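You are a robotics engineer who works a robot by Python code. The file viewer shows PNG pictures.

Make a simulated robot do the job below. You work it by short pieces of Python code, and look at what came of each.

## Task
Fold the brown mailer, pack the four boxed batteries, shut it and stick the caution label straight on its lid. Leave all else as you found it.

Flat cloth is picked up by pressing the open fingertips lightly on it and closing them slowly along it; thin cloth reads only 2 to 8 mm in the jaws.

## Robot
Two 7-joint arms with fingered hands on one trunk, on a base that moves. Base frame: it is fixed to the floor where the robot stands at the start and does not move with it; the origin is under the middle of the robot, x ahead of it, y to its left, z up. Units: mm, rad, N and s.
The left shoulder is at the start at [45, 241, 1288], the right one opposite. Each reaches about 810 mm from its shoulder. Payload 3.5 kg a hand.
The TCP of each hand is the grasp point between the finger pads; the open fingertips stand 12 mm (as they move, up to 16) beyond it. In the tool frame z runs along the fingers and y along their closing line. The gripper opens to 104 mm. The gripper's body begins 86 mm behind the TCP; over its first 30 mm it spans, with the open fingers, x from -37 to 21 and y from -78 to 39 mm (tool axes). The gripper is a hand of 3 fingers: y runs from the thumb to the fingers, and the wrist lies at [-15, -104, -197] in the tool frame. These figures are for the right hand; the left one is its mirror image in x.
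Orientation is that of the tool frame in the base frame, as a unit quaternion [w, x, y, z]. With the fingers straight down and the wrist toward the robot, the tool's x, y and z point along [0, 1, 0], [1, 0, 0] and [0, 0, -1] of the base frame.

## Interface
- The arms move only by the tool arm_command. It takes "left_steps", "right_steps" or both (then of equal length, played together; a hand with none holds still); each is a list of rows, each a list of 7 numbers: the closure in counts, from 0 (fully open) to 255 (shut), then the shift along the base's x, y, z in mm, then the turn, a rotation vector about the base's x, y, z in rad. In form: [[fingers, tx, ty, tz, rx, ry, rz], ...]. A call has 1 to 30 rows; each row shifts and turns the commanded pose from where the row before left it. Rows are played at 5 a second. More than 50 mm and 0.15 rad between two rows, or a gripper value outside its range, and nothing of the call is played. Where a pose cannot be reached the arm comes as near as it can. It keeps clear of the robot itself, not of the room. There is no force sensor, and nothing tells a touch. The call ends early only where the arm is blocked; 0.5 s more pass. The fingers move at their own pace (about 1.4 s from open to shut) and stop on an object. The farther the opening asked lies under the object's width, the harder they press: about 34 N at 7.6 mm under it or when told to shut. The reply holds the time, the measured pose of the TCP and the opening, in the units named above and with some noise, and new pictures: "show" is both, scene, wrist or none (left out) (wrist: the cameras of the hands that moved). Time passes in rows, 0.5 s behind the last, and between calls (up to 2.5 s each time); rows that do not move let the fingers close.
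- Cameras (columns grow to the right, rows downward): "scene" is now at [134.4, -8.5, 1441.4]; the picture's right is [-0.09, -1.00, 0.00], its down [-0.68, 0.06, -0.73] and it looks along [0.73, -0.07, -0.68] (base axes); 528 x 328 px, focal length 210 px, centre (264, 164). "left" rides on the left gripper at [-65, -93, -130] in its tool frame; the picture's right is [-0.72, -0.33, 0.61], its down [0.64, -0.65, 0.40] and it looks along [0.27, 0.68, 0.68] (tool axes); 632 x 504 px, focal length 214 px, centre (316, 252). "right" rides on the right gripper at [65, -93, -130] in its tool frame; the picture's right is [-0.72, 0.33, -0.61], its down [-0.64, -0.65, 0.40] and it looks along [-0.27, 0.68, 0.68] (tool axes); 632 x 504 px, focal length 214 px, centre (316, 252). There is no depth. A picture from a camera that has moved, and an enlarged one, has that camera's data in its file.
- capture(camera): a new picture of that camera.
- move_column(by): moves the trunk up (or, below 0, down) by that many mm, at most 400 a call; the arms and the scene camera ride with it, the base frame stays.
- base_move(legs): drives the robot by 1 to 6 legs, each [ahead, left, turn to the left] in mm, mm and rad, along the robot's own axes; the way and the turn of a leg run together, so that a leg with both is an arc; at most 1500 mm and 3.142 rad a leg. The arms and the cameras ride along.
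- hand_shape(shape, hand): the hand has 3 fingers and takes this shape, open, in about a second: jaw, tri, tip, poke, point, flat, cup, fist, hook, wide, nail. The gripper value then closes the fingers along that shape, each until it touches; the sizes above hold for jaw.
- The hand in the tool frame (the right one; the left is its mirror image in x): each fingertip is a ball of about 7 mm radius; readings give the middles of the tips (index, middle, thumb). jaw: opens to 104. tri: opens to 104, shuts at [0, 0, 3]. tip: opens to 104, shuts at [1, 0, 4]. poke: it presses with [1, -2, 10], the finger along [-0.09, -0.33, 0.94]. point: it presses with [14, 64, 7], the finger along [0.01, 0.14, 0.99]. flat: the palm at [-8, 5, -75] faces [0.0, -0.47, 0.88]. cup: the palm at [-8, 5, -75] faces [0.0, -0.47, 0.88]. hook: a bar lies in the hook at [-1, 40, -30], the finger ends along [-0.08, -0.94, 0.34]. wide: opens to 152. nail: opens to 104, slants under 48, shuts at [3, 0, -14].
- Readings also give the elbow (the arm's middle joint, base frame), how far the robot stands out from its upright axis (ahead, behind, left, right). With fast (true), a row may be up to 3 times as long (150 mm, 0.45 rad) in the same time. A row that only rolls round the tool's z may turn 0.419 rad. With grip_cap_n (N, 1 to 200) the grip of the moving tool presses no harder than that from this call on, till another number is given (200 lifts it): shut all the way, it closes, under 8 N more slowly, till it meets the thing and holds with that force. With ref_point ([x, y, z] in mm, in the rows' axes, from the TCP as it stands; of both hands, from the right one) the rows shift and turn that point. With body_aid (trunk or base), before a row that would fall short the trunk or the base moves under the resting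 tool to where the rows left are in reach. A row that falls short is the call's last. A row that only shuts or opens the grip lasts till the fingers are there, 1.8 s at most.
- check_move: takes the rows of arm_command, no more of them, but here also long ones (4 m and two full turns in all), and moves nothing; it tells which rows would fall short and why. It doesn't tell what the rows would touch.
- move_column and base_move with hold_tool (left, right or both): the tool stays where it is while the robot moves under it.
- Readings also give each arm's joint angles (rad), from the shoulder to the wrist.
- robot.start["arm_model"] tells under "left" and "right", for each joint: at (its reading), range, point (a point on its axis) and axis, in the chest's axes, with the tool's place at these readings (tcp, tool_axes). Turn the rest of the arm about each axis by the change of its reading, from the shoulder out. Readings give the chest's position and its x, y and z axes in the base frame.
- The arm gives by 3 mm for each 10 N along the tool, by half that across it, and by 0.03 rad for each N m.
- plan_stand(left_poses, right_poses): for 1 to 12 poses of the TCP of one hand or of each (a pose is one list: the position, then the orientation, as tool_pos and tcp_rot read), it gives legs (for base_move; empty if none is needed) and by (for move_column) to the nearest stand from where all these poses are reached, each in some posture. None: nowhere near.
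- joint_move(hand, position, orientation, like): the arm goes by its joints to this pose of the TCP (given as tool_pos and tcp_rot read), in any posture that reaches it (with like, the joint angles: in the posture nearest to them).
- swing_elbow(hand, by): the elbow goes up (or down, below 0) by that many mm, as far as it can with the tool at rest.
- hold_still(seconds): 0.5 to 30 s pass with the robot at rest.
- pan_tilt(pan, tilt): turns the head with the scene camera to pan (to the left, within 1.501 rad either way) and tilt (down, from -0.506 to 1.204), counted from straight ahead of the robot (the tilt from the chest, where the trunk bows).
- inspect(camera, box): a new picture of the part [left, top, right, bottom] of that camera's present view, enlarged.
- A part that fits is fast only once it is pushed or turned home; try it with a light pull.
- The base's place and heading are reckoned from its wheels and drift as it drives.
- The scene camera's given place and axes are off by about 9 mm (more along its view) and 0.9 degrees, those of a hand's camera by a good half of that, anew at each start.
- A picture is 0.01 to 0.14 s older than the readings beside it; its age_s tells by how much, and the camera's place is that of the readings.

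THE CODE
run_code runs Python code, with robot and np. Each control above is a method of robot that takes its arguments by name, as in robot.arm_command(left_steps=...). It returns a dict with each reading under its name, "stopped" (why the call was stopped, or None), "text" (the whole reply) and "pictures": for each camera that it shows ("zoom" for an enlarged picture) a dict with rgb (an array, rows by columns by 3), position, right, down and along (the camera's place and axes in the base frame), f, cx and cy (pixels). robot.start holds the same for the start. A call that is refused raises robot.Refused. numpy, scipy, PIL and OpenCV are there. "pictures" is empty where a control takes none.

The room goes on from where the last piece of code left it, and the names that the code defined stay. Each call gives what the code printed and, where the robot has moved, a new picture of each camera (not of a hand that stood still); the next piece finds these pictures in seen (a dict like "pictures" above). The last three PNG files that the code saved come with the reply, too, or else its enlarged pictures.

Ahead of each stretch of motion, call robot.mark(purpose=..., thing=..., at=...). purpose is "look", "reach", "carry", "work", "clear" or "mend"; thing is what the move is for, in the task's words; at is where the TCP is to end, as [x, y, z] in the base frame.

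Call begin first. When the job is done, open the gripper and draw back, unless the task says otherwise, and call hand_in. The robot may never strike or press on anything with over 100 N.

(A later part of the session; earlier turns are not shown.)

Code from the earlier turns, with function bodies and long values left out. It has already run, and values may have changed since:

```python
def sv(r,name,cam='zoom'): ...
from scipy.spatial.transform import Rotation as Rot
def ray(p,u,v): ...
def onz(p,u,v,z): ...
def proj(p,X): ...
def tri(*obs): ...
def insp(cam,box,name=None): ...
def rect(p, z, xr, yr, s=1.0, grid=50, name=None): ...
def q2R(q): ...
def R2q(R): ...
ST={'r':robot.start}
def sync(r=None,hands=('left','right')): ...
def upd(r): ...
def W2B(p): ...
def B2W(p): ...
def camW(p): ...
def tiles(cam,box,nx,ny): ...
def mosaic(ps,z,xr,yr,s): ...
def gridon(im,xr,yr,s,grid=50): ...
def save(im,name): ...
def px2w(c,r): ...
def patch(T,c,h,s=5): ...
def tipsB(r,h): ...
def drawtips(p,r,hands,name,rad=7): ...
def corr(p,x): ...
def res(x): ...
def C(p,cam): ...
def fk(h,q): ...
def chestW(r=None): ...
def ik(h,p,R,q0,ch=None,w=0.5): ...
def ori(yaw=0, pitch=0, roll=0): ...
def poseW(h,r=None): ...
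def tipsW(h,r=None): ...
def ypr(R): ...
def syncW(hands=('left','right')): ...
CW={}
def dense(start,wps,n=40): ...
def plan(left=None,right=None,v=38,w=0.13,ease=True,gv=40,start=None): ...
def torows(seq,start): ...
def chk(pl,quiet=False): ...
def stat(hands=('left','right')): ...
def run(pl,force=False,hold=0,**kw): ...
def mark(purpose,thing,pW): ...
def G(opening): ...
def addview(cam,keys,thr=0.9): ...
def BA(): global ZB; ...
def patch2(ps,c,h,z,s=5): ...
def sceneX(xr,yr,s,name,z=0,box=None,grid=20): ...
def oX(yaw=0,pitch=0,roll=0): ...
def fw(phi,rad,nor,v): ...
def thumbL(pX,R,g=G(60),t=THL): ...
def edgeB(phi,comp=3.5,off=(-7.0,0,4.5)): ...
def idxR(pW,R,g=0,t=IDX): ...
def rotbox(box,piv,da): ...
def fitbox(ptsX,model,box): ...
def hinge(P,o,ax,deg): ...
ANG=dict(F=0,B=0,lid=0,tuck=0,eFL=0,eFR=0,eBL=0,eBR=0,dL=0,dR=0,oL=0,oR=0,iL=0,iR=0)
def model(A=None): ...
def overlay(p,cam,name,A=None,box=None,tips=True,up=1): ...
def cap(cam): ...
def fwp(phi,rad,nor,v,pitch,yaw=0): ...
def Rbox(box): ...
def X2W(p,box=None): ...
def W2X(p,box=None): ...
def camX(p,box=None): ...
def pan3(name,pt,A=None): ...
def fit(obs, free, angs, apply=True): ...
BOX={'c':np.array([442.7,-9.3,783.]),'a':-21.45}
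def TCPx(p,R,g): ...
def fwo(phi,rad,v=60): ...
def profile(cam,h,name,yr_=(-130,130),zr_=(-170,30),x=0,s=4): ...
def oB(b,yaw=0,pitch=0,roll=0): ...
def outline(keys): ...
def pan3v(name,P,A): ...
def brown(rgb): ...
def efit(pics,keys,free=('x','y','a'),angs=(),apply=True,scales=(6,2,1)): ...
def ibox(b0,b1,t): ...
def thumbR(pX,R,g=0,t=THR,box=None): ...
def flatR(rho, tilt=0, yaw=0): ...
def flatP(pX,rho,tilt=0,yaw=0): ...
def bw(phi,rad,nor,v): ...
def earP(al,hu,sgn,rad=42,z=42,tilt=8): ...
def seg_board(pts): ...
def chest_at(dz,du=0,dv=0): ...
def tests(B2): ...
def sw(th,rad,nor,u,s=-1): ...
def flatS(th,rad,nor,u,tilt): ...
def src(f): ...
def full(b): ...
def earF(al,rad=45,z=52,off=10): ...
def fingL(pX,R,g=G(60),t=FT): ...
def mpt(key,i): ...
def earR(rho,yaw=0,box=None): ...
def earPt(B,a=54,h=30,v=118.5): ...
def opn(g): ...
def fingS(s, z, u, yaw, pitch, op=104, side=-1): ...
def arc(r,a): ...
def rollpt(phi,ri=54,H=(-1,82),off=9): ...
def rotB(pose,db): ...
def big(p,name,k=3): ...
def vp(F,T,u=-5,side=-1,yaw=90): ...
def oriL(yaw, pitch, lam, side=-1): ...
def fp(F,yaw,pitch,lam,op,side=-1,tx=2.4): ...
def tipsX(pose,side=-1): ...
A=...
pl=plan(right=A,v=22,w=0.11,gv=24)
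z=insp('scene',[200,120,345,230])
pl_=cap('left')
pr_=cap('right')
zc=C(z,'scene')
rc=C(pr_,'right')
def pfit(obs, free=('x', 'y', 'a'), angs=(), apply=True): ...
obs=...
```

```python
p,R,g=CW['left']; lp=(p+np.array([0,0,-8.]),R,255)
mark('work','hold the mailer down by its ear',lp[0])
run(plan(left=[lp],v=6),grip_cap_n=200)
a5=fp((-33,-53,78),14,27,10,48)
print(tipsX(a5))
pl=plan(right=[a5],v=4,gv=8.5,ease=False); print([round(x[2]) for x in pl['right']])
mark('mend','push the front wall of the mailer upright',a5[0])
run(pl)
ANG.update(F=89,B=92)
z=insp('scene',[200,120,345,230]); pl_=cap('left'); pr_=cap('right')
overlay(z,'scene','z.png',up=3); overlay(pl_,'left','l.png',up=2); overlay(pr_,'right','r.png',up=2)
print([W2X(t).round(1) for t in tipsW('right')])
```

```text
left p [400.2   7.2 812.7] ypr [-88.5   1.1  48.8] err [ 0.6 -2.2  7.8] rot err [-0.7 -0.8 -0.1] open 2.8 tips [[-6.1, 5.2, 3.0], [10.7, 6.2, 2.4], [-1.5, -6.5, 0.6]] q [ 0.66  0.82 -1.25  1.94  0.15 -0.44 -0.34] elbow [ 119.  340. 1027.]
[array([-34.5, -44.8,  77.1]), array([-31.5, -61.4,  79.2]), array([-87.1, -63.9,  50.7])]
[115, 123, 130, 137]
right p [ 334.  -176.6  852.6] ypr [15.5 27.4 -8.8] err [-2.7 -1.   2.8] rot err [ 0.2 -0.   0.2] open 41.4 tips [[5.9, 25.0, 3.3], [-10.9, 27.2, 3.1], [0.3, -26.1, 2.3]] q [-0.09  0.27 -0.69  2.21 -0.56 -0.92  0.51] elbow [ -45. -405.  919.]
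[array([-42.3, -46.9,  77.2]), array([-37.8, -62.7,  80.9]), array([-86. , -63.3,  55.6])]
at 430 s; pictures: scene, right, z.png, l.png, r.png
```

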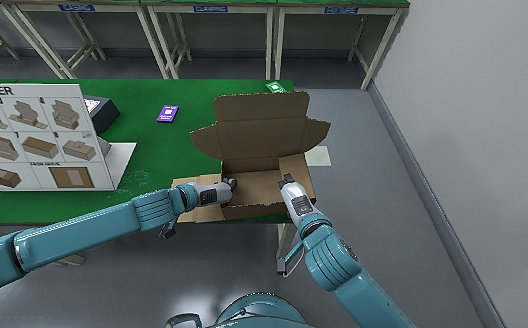

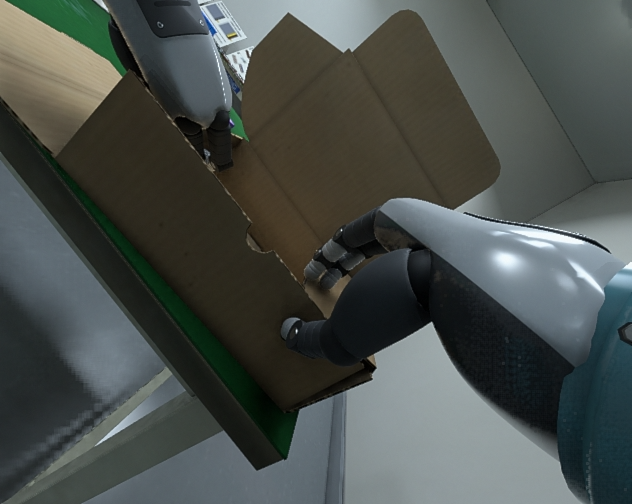

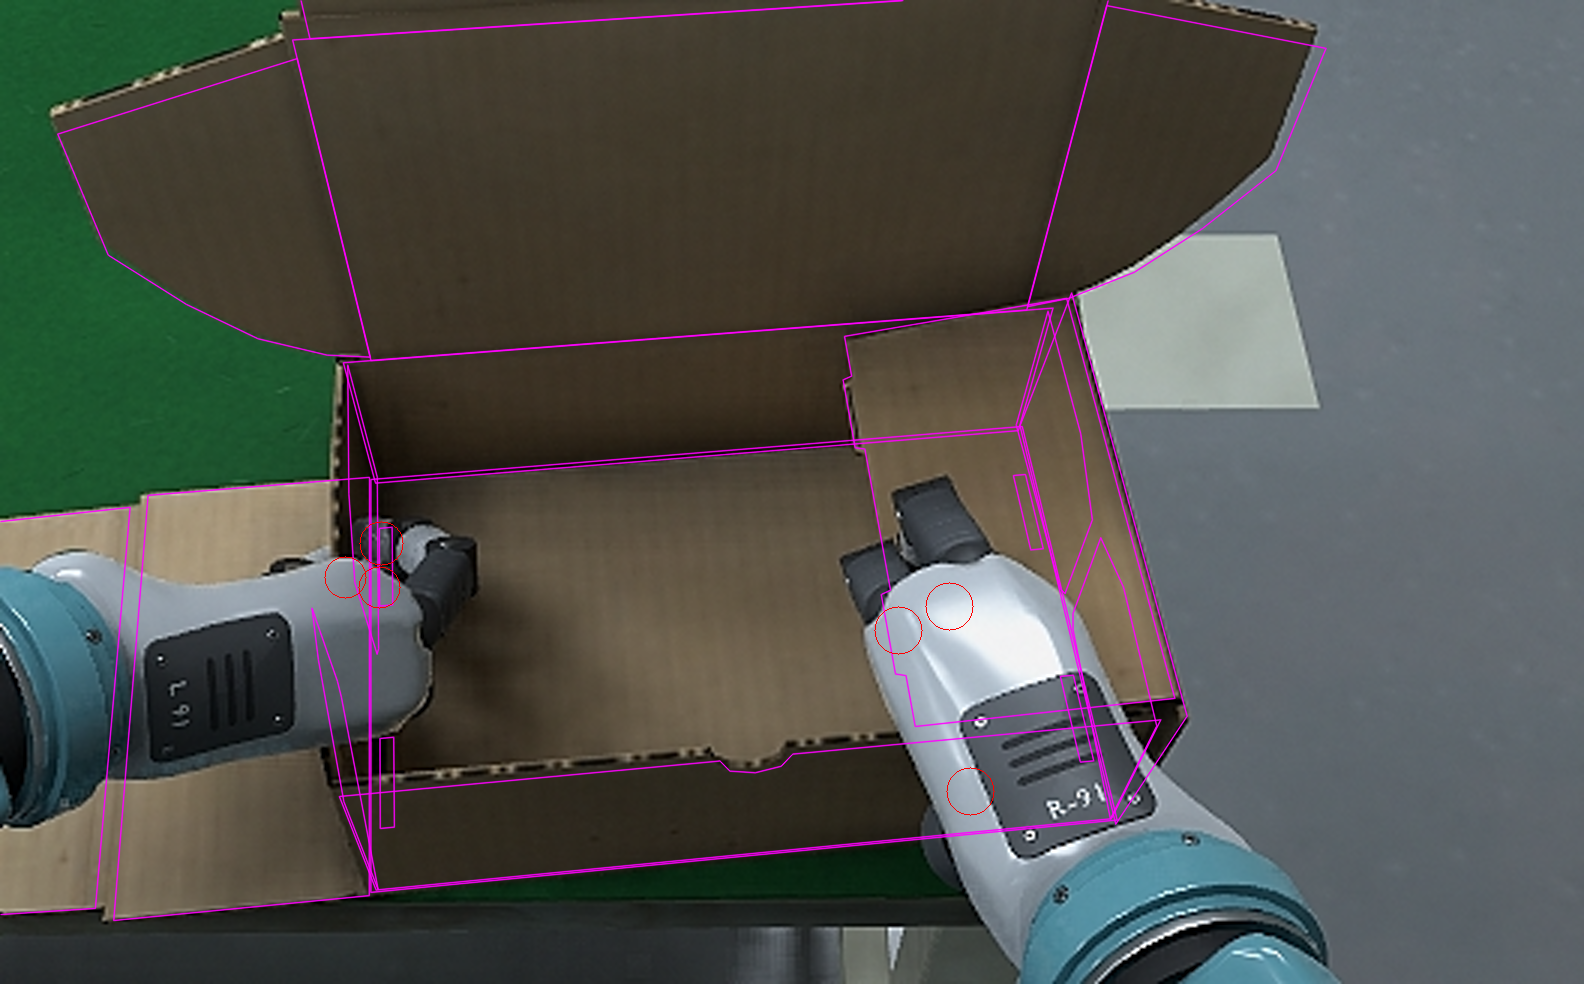

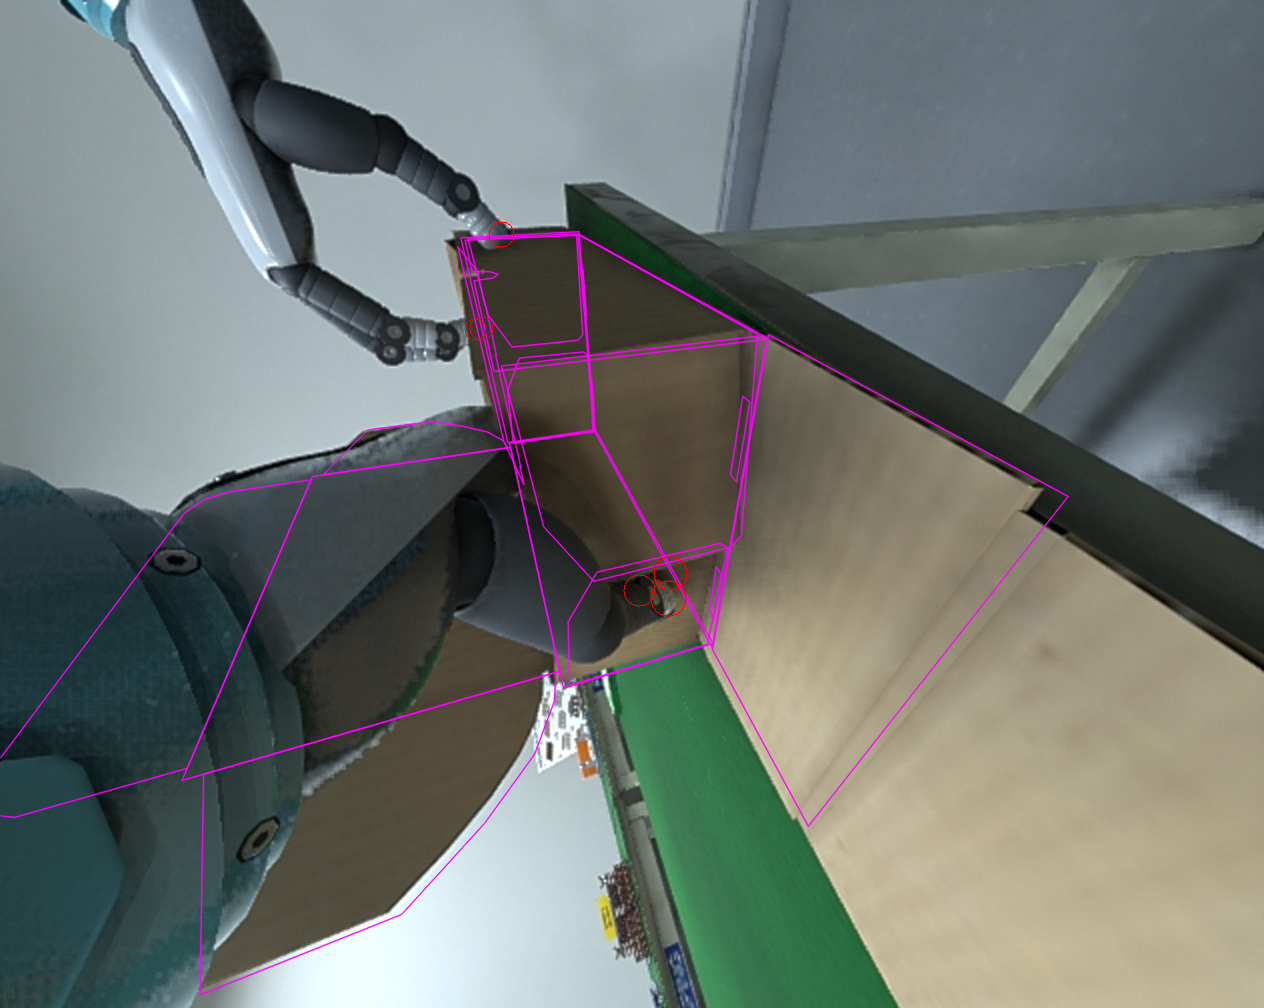

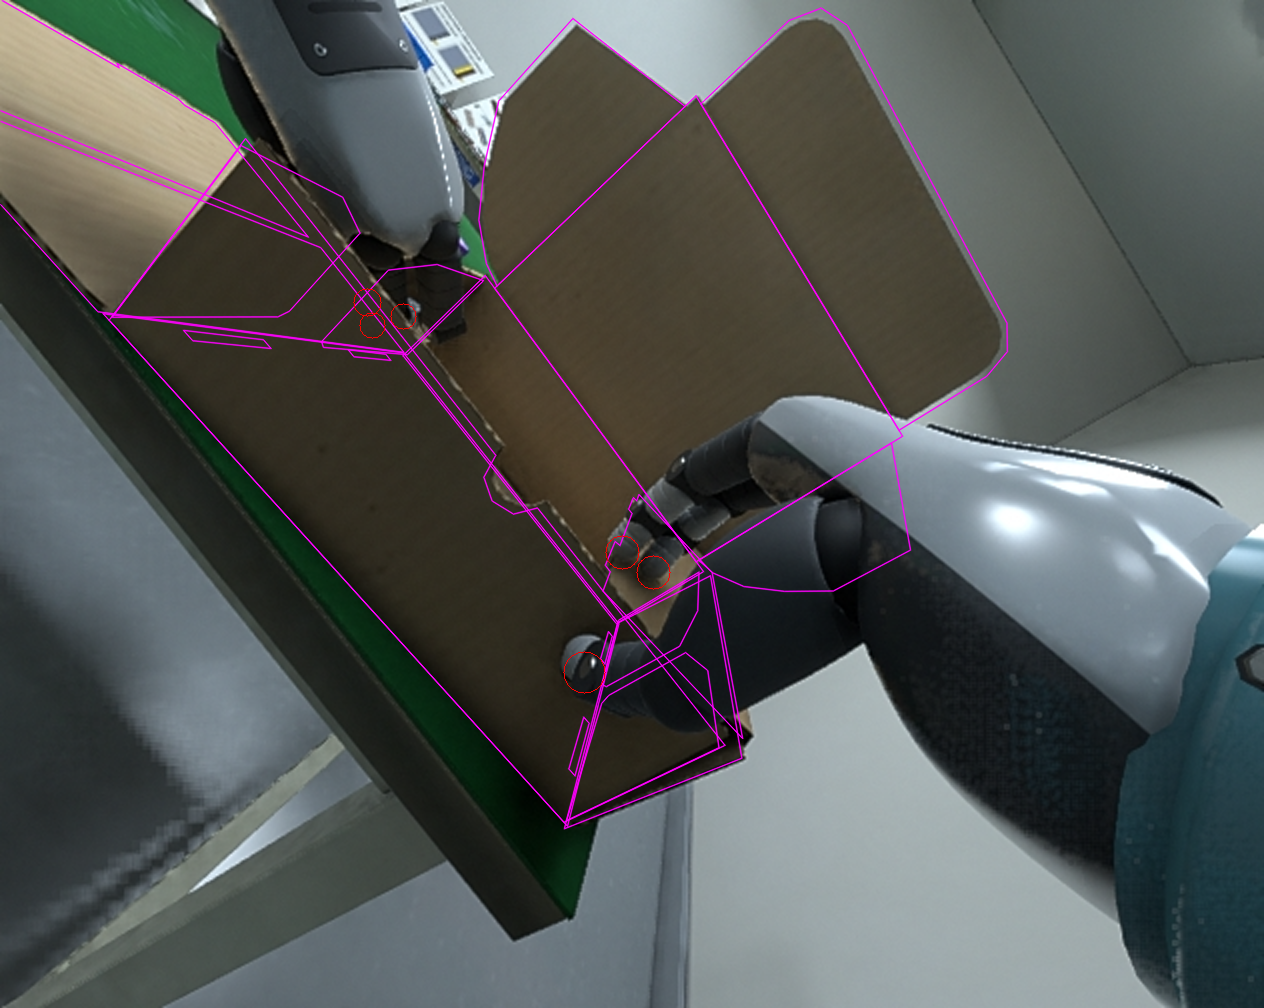

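```python
def mp(v,z,yaw,pitch,lam,uT=-88,g=None,d=57,side=-1):
    # middle fingertip at (v,z); thumb tip centre at u=uT
    R=oriL(yaw,pitch,lam,side); Rx=Rbox(BOX).inv()*R
    m=Rx.apply([11*side,d/2,3.8]); t=Rx.apply([0,-d/2,2.5])
    tcp=np.array([uT-t[0],v-m[1],z-m[2]])
    return (X2W(tcp),R,G(48) if g is None else g)
Rw=[mp(-62.5,66,13,21,14),mp(-70.6,52,12,14,18),mp(-79.5,42.5,10,9,22)]
for a in Rw: print(tipsX(a))
mark('work','roll the right inner wall of the mailer',Rw[-1][0])
run(plan(right=Rw,v=8,w=0.05))
ANG.update(F=90,B=91,oR=88,iR=142)
z=insp('scene',[200,120,345,230]); pl_=cap('left'); pr_=cap('right')
big(z,'z.png',3); overlay(pl_,'left','l.png',up=2); overlay(pr_,'right','r.png',up=2)
print([W2X(t).round(1) for t in tipsW('right')])
```

```text
[array([-34.6, -45.5,  63.5]), array([-32.1, -62. ,  66.8]), array([-90. , -64.1,  43.5])]
[array([-32.3, -53.9,  48. ]), array([-30. , -70.1,  52.5]), array([-90.1, -71.8,  35.6])]
[array([-30.8, -63.2,  37.1]), array([-29. , -79.1,  42.9]), array([-90.2, -79.1,  30.4])]
right p [ 337.7 -189.8  820.8] ypr [ 12.8   9.8 -21.7] err [-1.6  1.5  0.3] rot err [ 0.1 -0.   0.5] open 40.3 tips [[5.6, 27.3, 4.0], [-9.7, 27.0, 4.6], [0.1, -28.1, 3.2]] q [ 0.18  0.22 -0.87  2.06 -0.54 -1.44  0.46] elbow [  28. -385.  918.]
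[array([-35.5, -62.6,  36.4]), array([-33.9, -76.9,  41.4]), array([-88.8, -77.3,  30.4])]
at 432 s; pictures: scene, right, z.png, l.png, r.png
```

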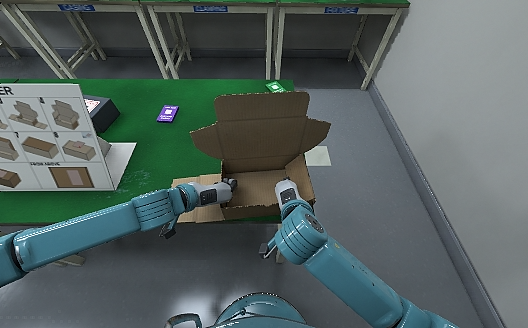

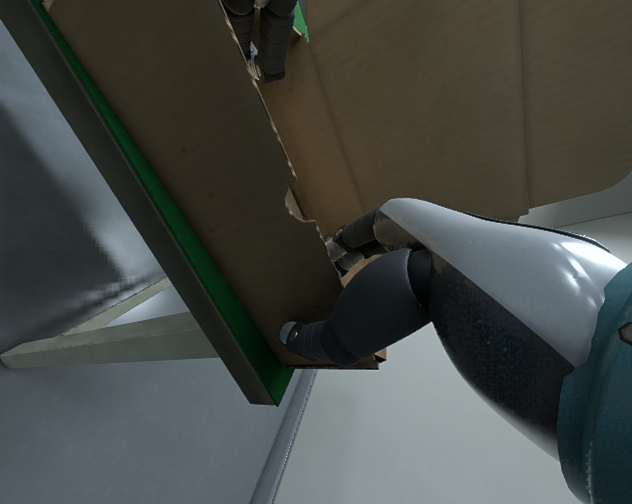

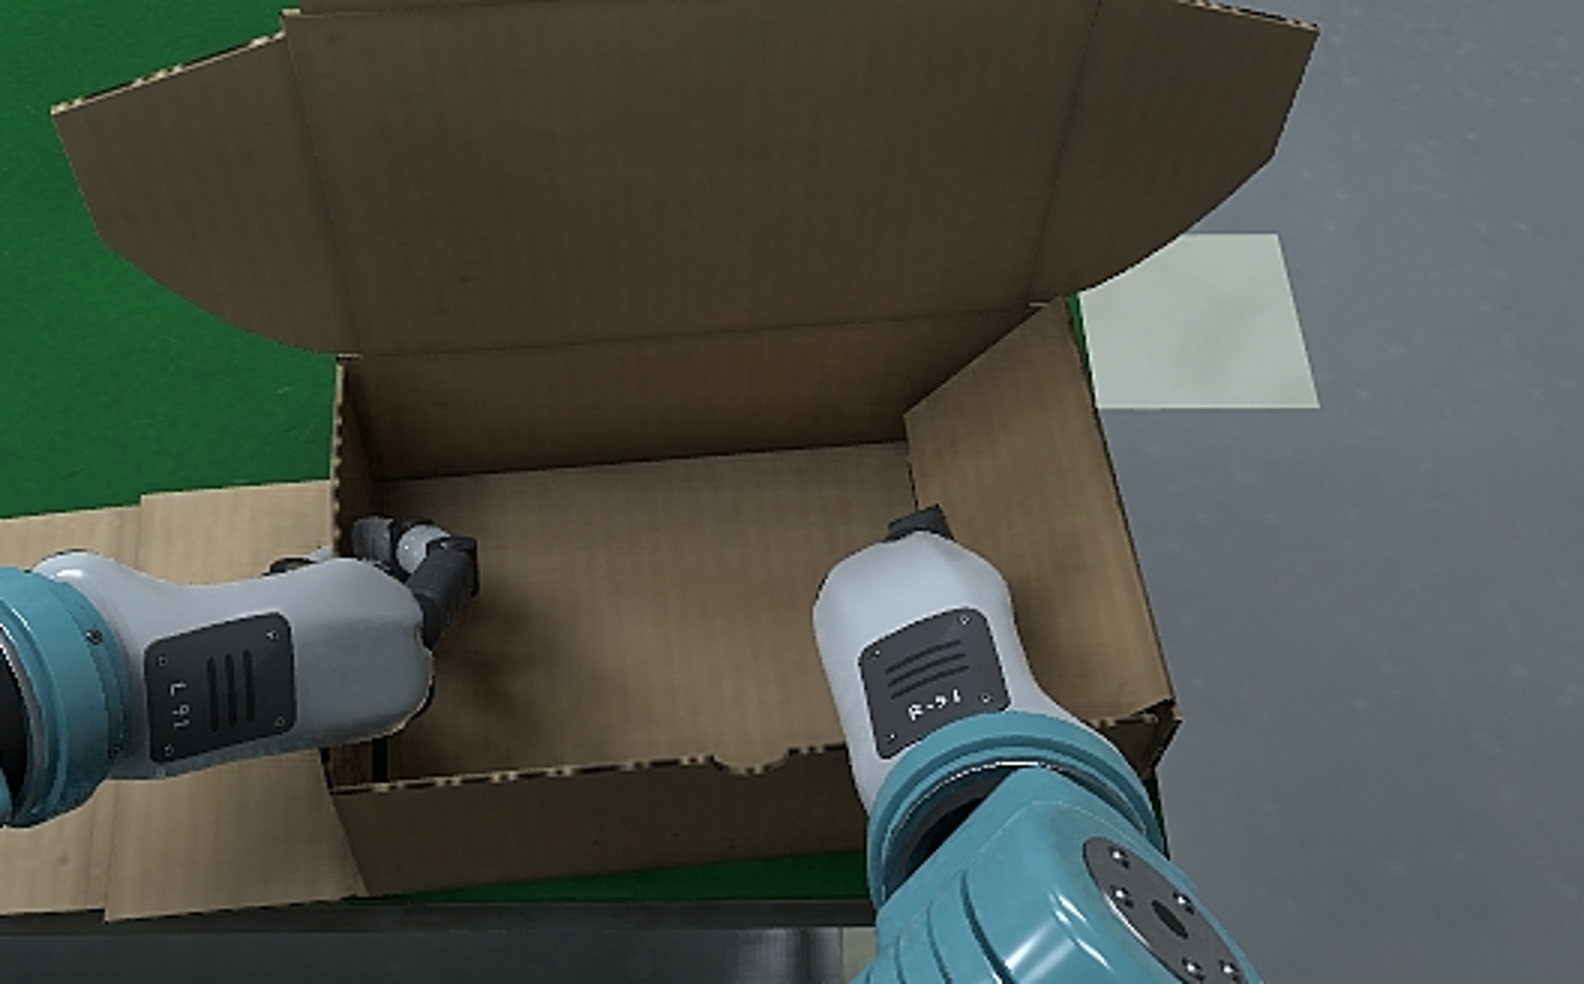

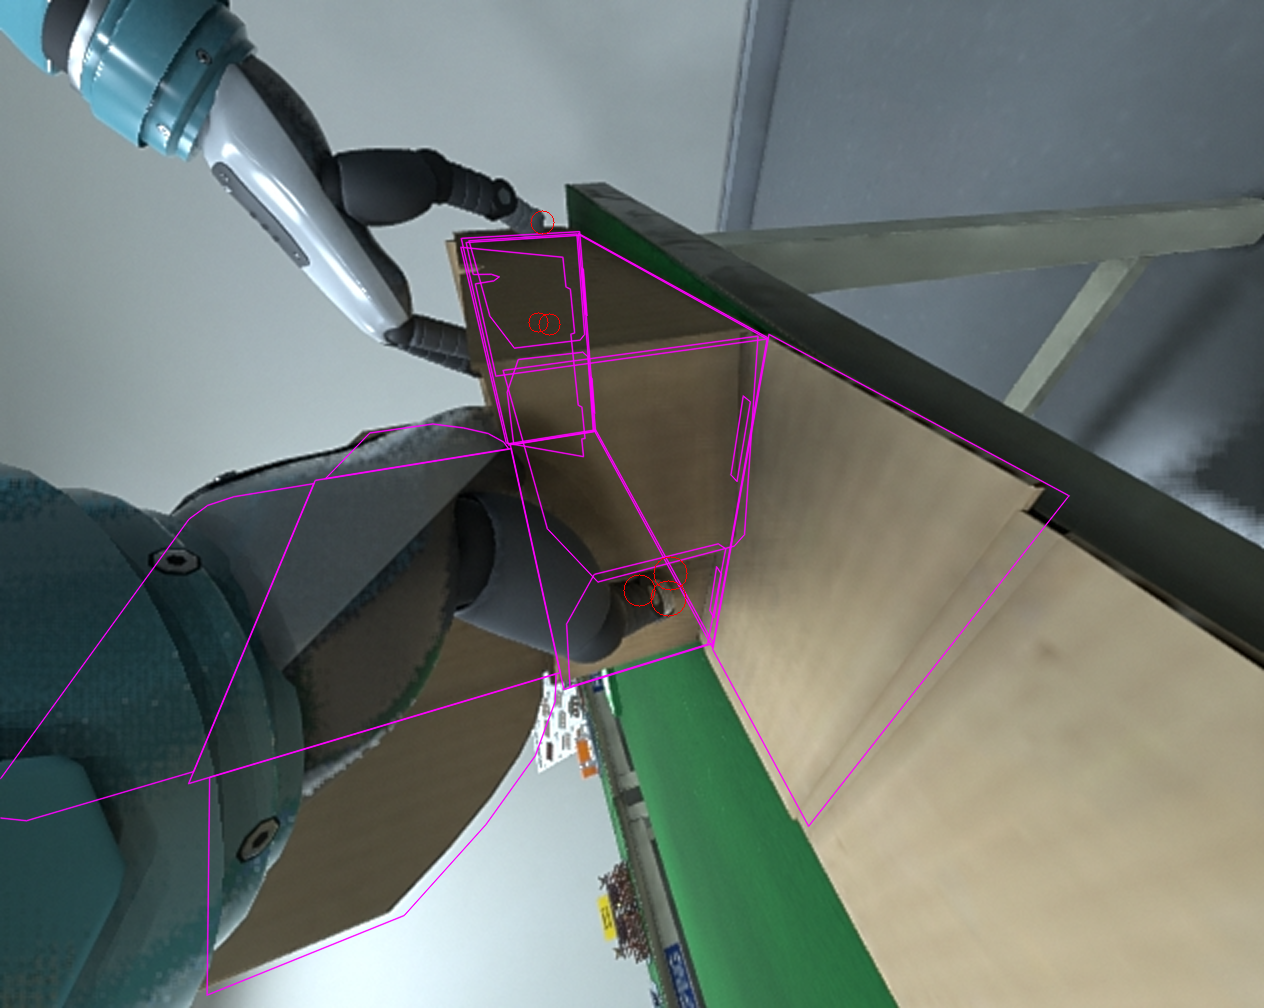

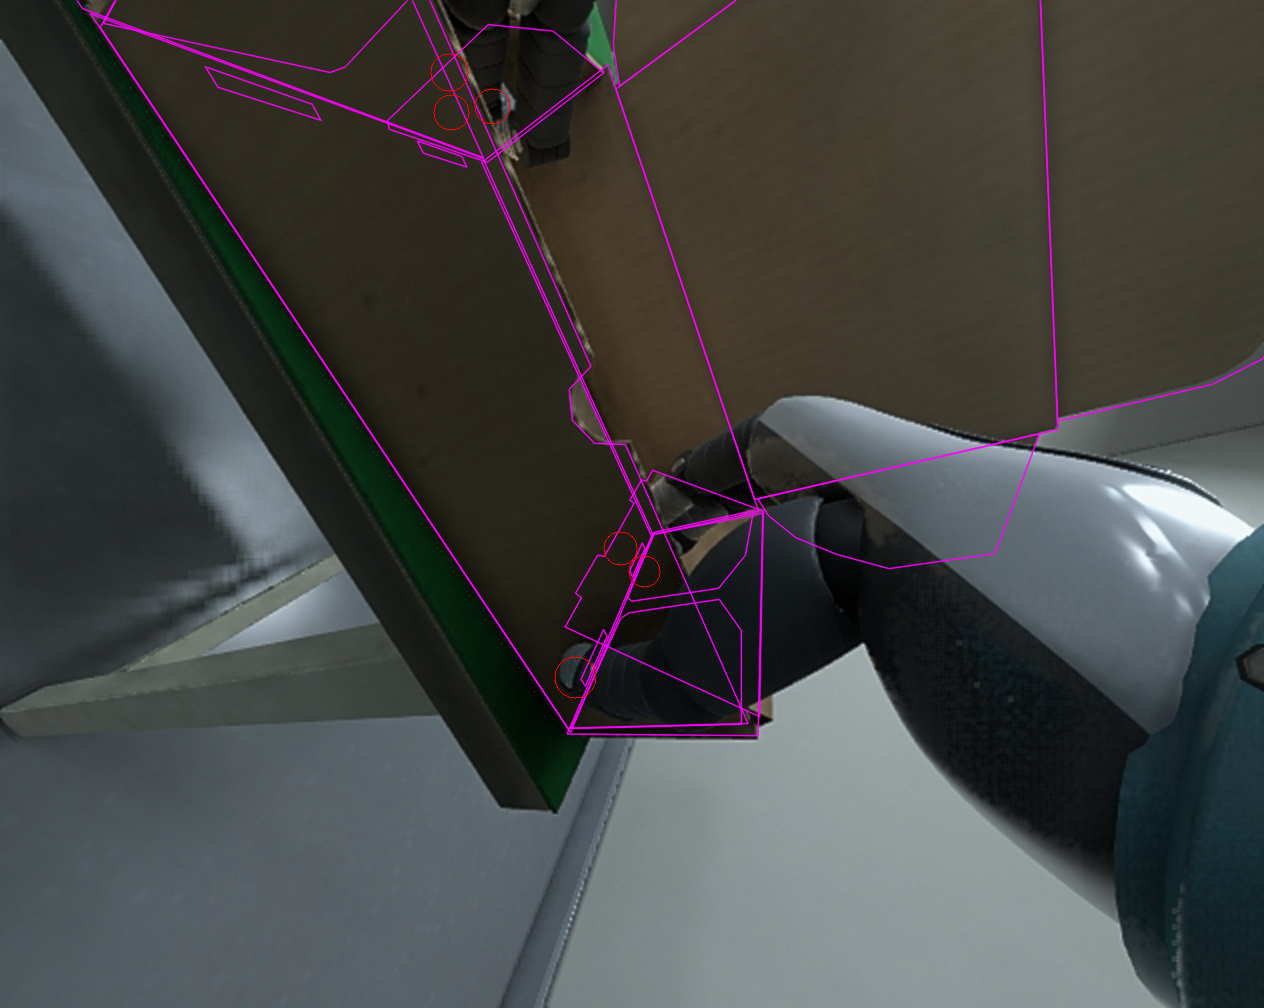

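```python
Rw=[mp(-92,33,7,6,22),mp(-102,28,5,4,22),mp(-108.5,25,4,4,22)]
for a in Rw: print(tipsX(a))
mark('work','press the right inner wall out against the ears',Rw[-1][0])
r=run(plan(right=Rw,v=6,w=0.05))
print(ST['r']['text'][:200], [l for l in ST['r']['text'].split('\n') if 'click' in l.lower()])
ANG.update(F=90,B=91,oR=89,iR=178)
z=insp('scene',[260,140,335,225]); z2=insp('right',[300,300,420,400]); pl_=cap('left')
big(z,'z.png',3); big(z2,'z2.png',2); overlay(pl_,'left','l.png',up=2)
print([W2X(t).round(1) for t in tipsW('right')])
```

```text
[array([-29.9, -75.8,  27.5]), array([-28.5, -91.7,  33.2]), array([-90.2, -88.5,  23.9])]
[array([-29.4, -85.8,  22.4]), array([ -28.4, -101.8,   28.2]), array([-90.2, -96.5,  21. ])]
[array([-29.2, -92.4,  19.4]), array([ -28.5, -108.3,   25.2]), array([ -90.2, -101.9,   18. ])]
right p [ 342.5 -210.3  810.6] ypr [  9.2   4.7 -21.8] err [-0.3  6.6  5.2] rot err [ 0.2 -0.3  1. ] open 41.2 tips [[5.6, 27.3, 4.0], [-9.7, 28.5, 3.2], [0.6, -29.8, 3.3]] q [ 0.24  0.23 -0.85  2.01 -0.46 -1.54  0.51] elbow [  48. -389.  924.]
time_s: 433.9
left_tool_pos: [553.4, -475.4, 812.5]
left_tcp_rot: [-0.043, 0.904, 0.11, 0.411]
left_opening: 2.5
left_shape: jaw
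left_fingertips: [[-5.2, 4.3, 3.8], [10.7, 6.2, 2.4], [-0.6, -6.4, 1.0] []
[array([-32.3, -86.1,  23.9]), array([-30.4, -99.9,  30.4]), array([-88.8, -95.5,  22.1])]
at 434 s; pictures: scene, right, z.png, z2.png, l.png
```

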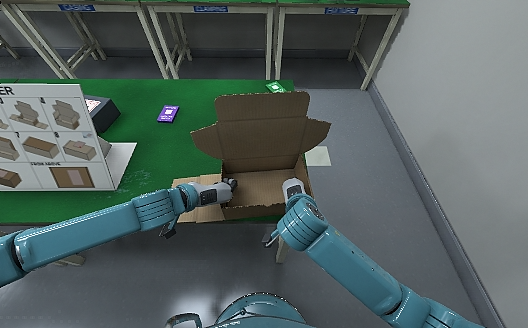

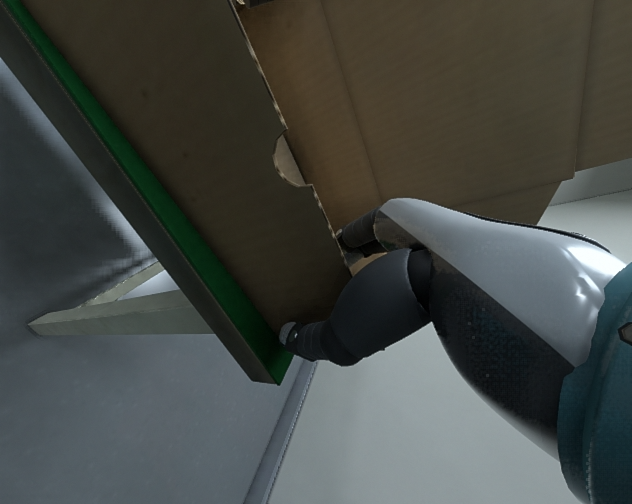

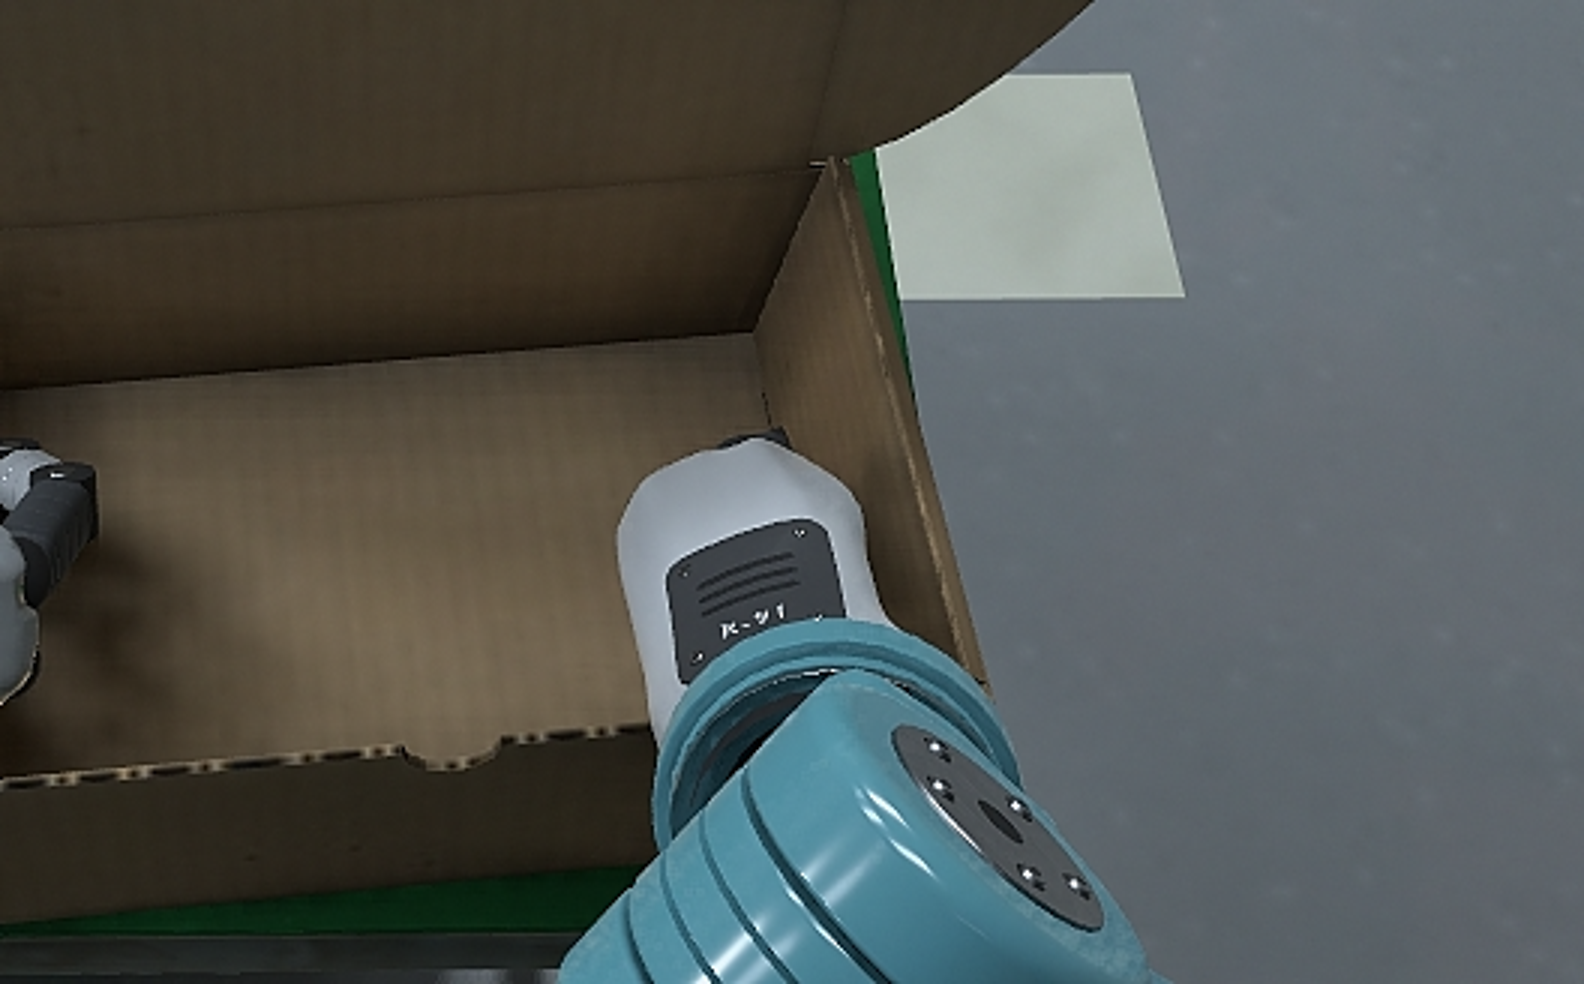

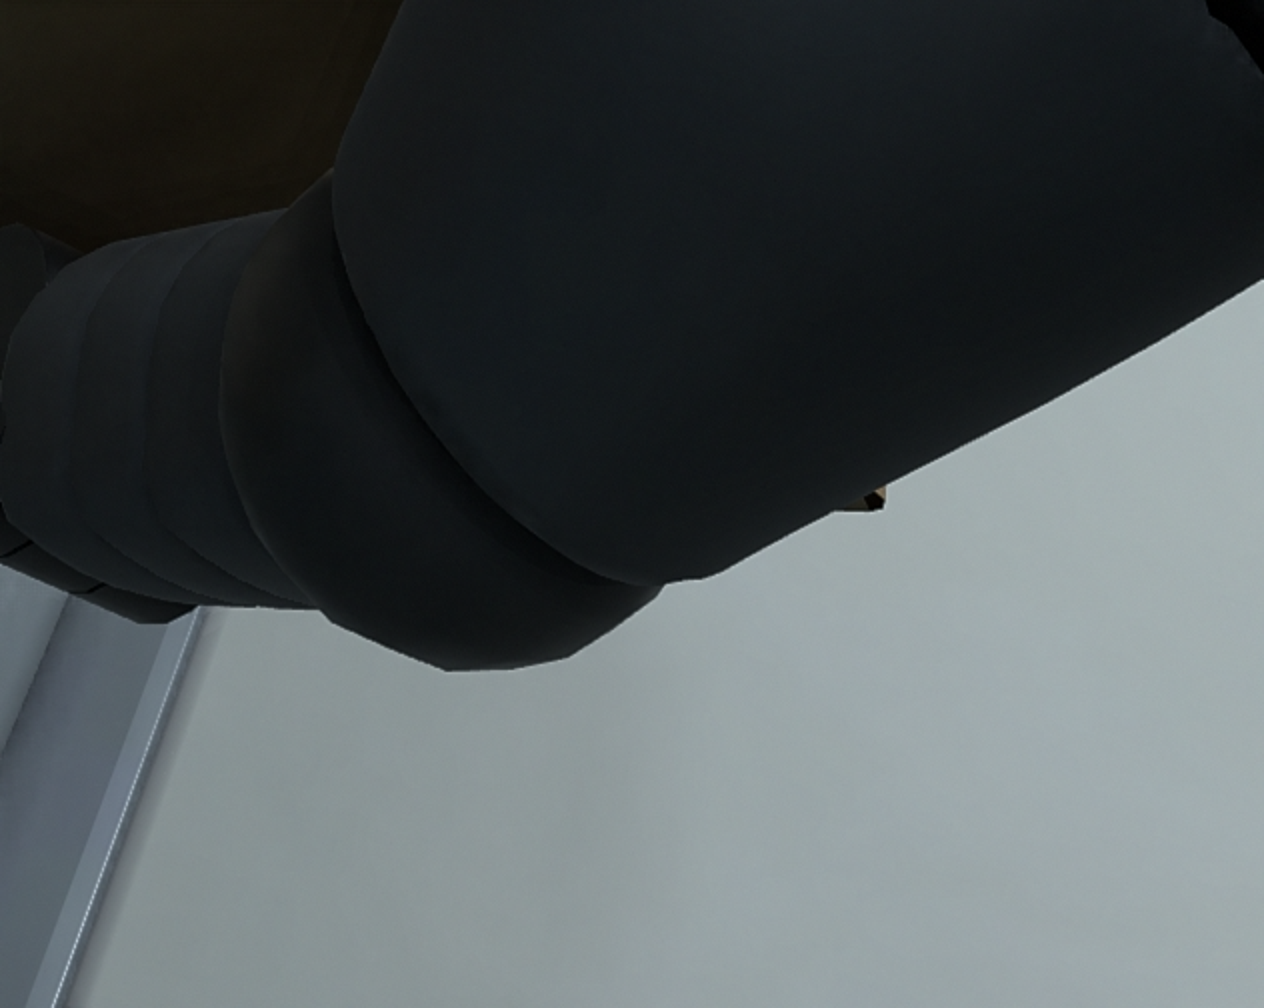

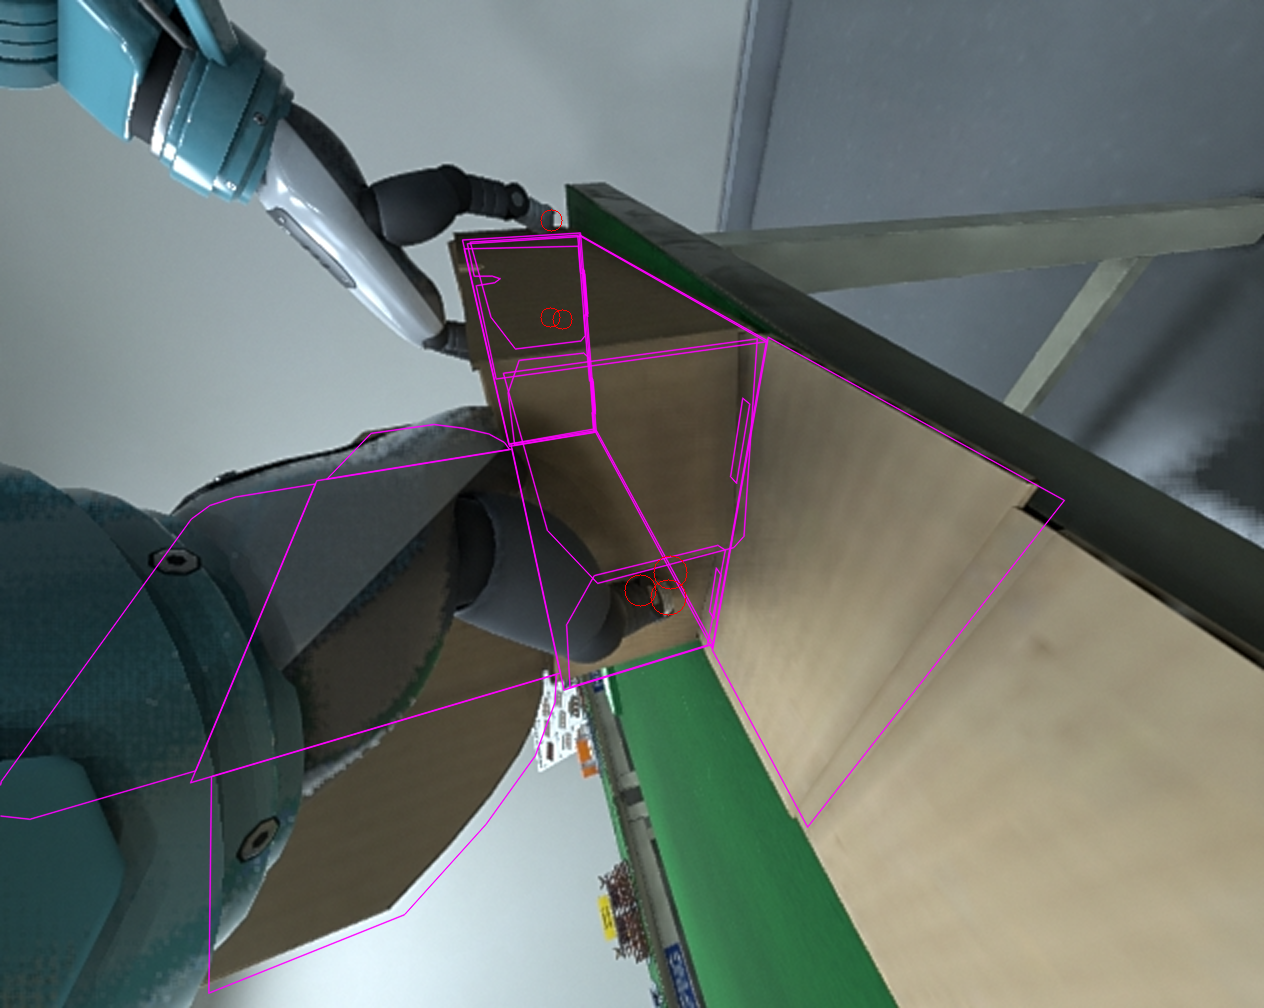

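```python
z=insp('scene',[272,146,322,192]); print(z['rgb'].shape,z['f'])
def bright(p,g=0.6):
    q=dict(p); q['rgb']=(255*(np.clip(p['rgb']/max(1,np.percentile(p['rgb'],90)*1.15),0,1))**g).astype(np.uint8); return q
big(bright(z,1),'z.png',3); overlay(z,'scene','zo.png',up=3)
z3=insp('scene',[215,150,325,225]); overlay(z3,'scene','z3.png',up=3)
```

```text
(328, 528, 3) 1497.4
at 434 s; pictures: z.png, zo.png, z3.png
```

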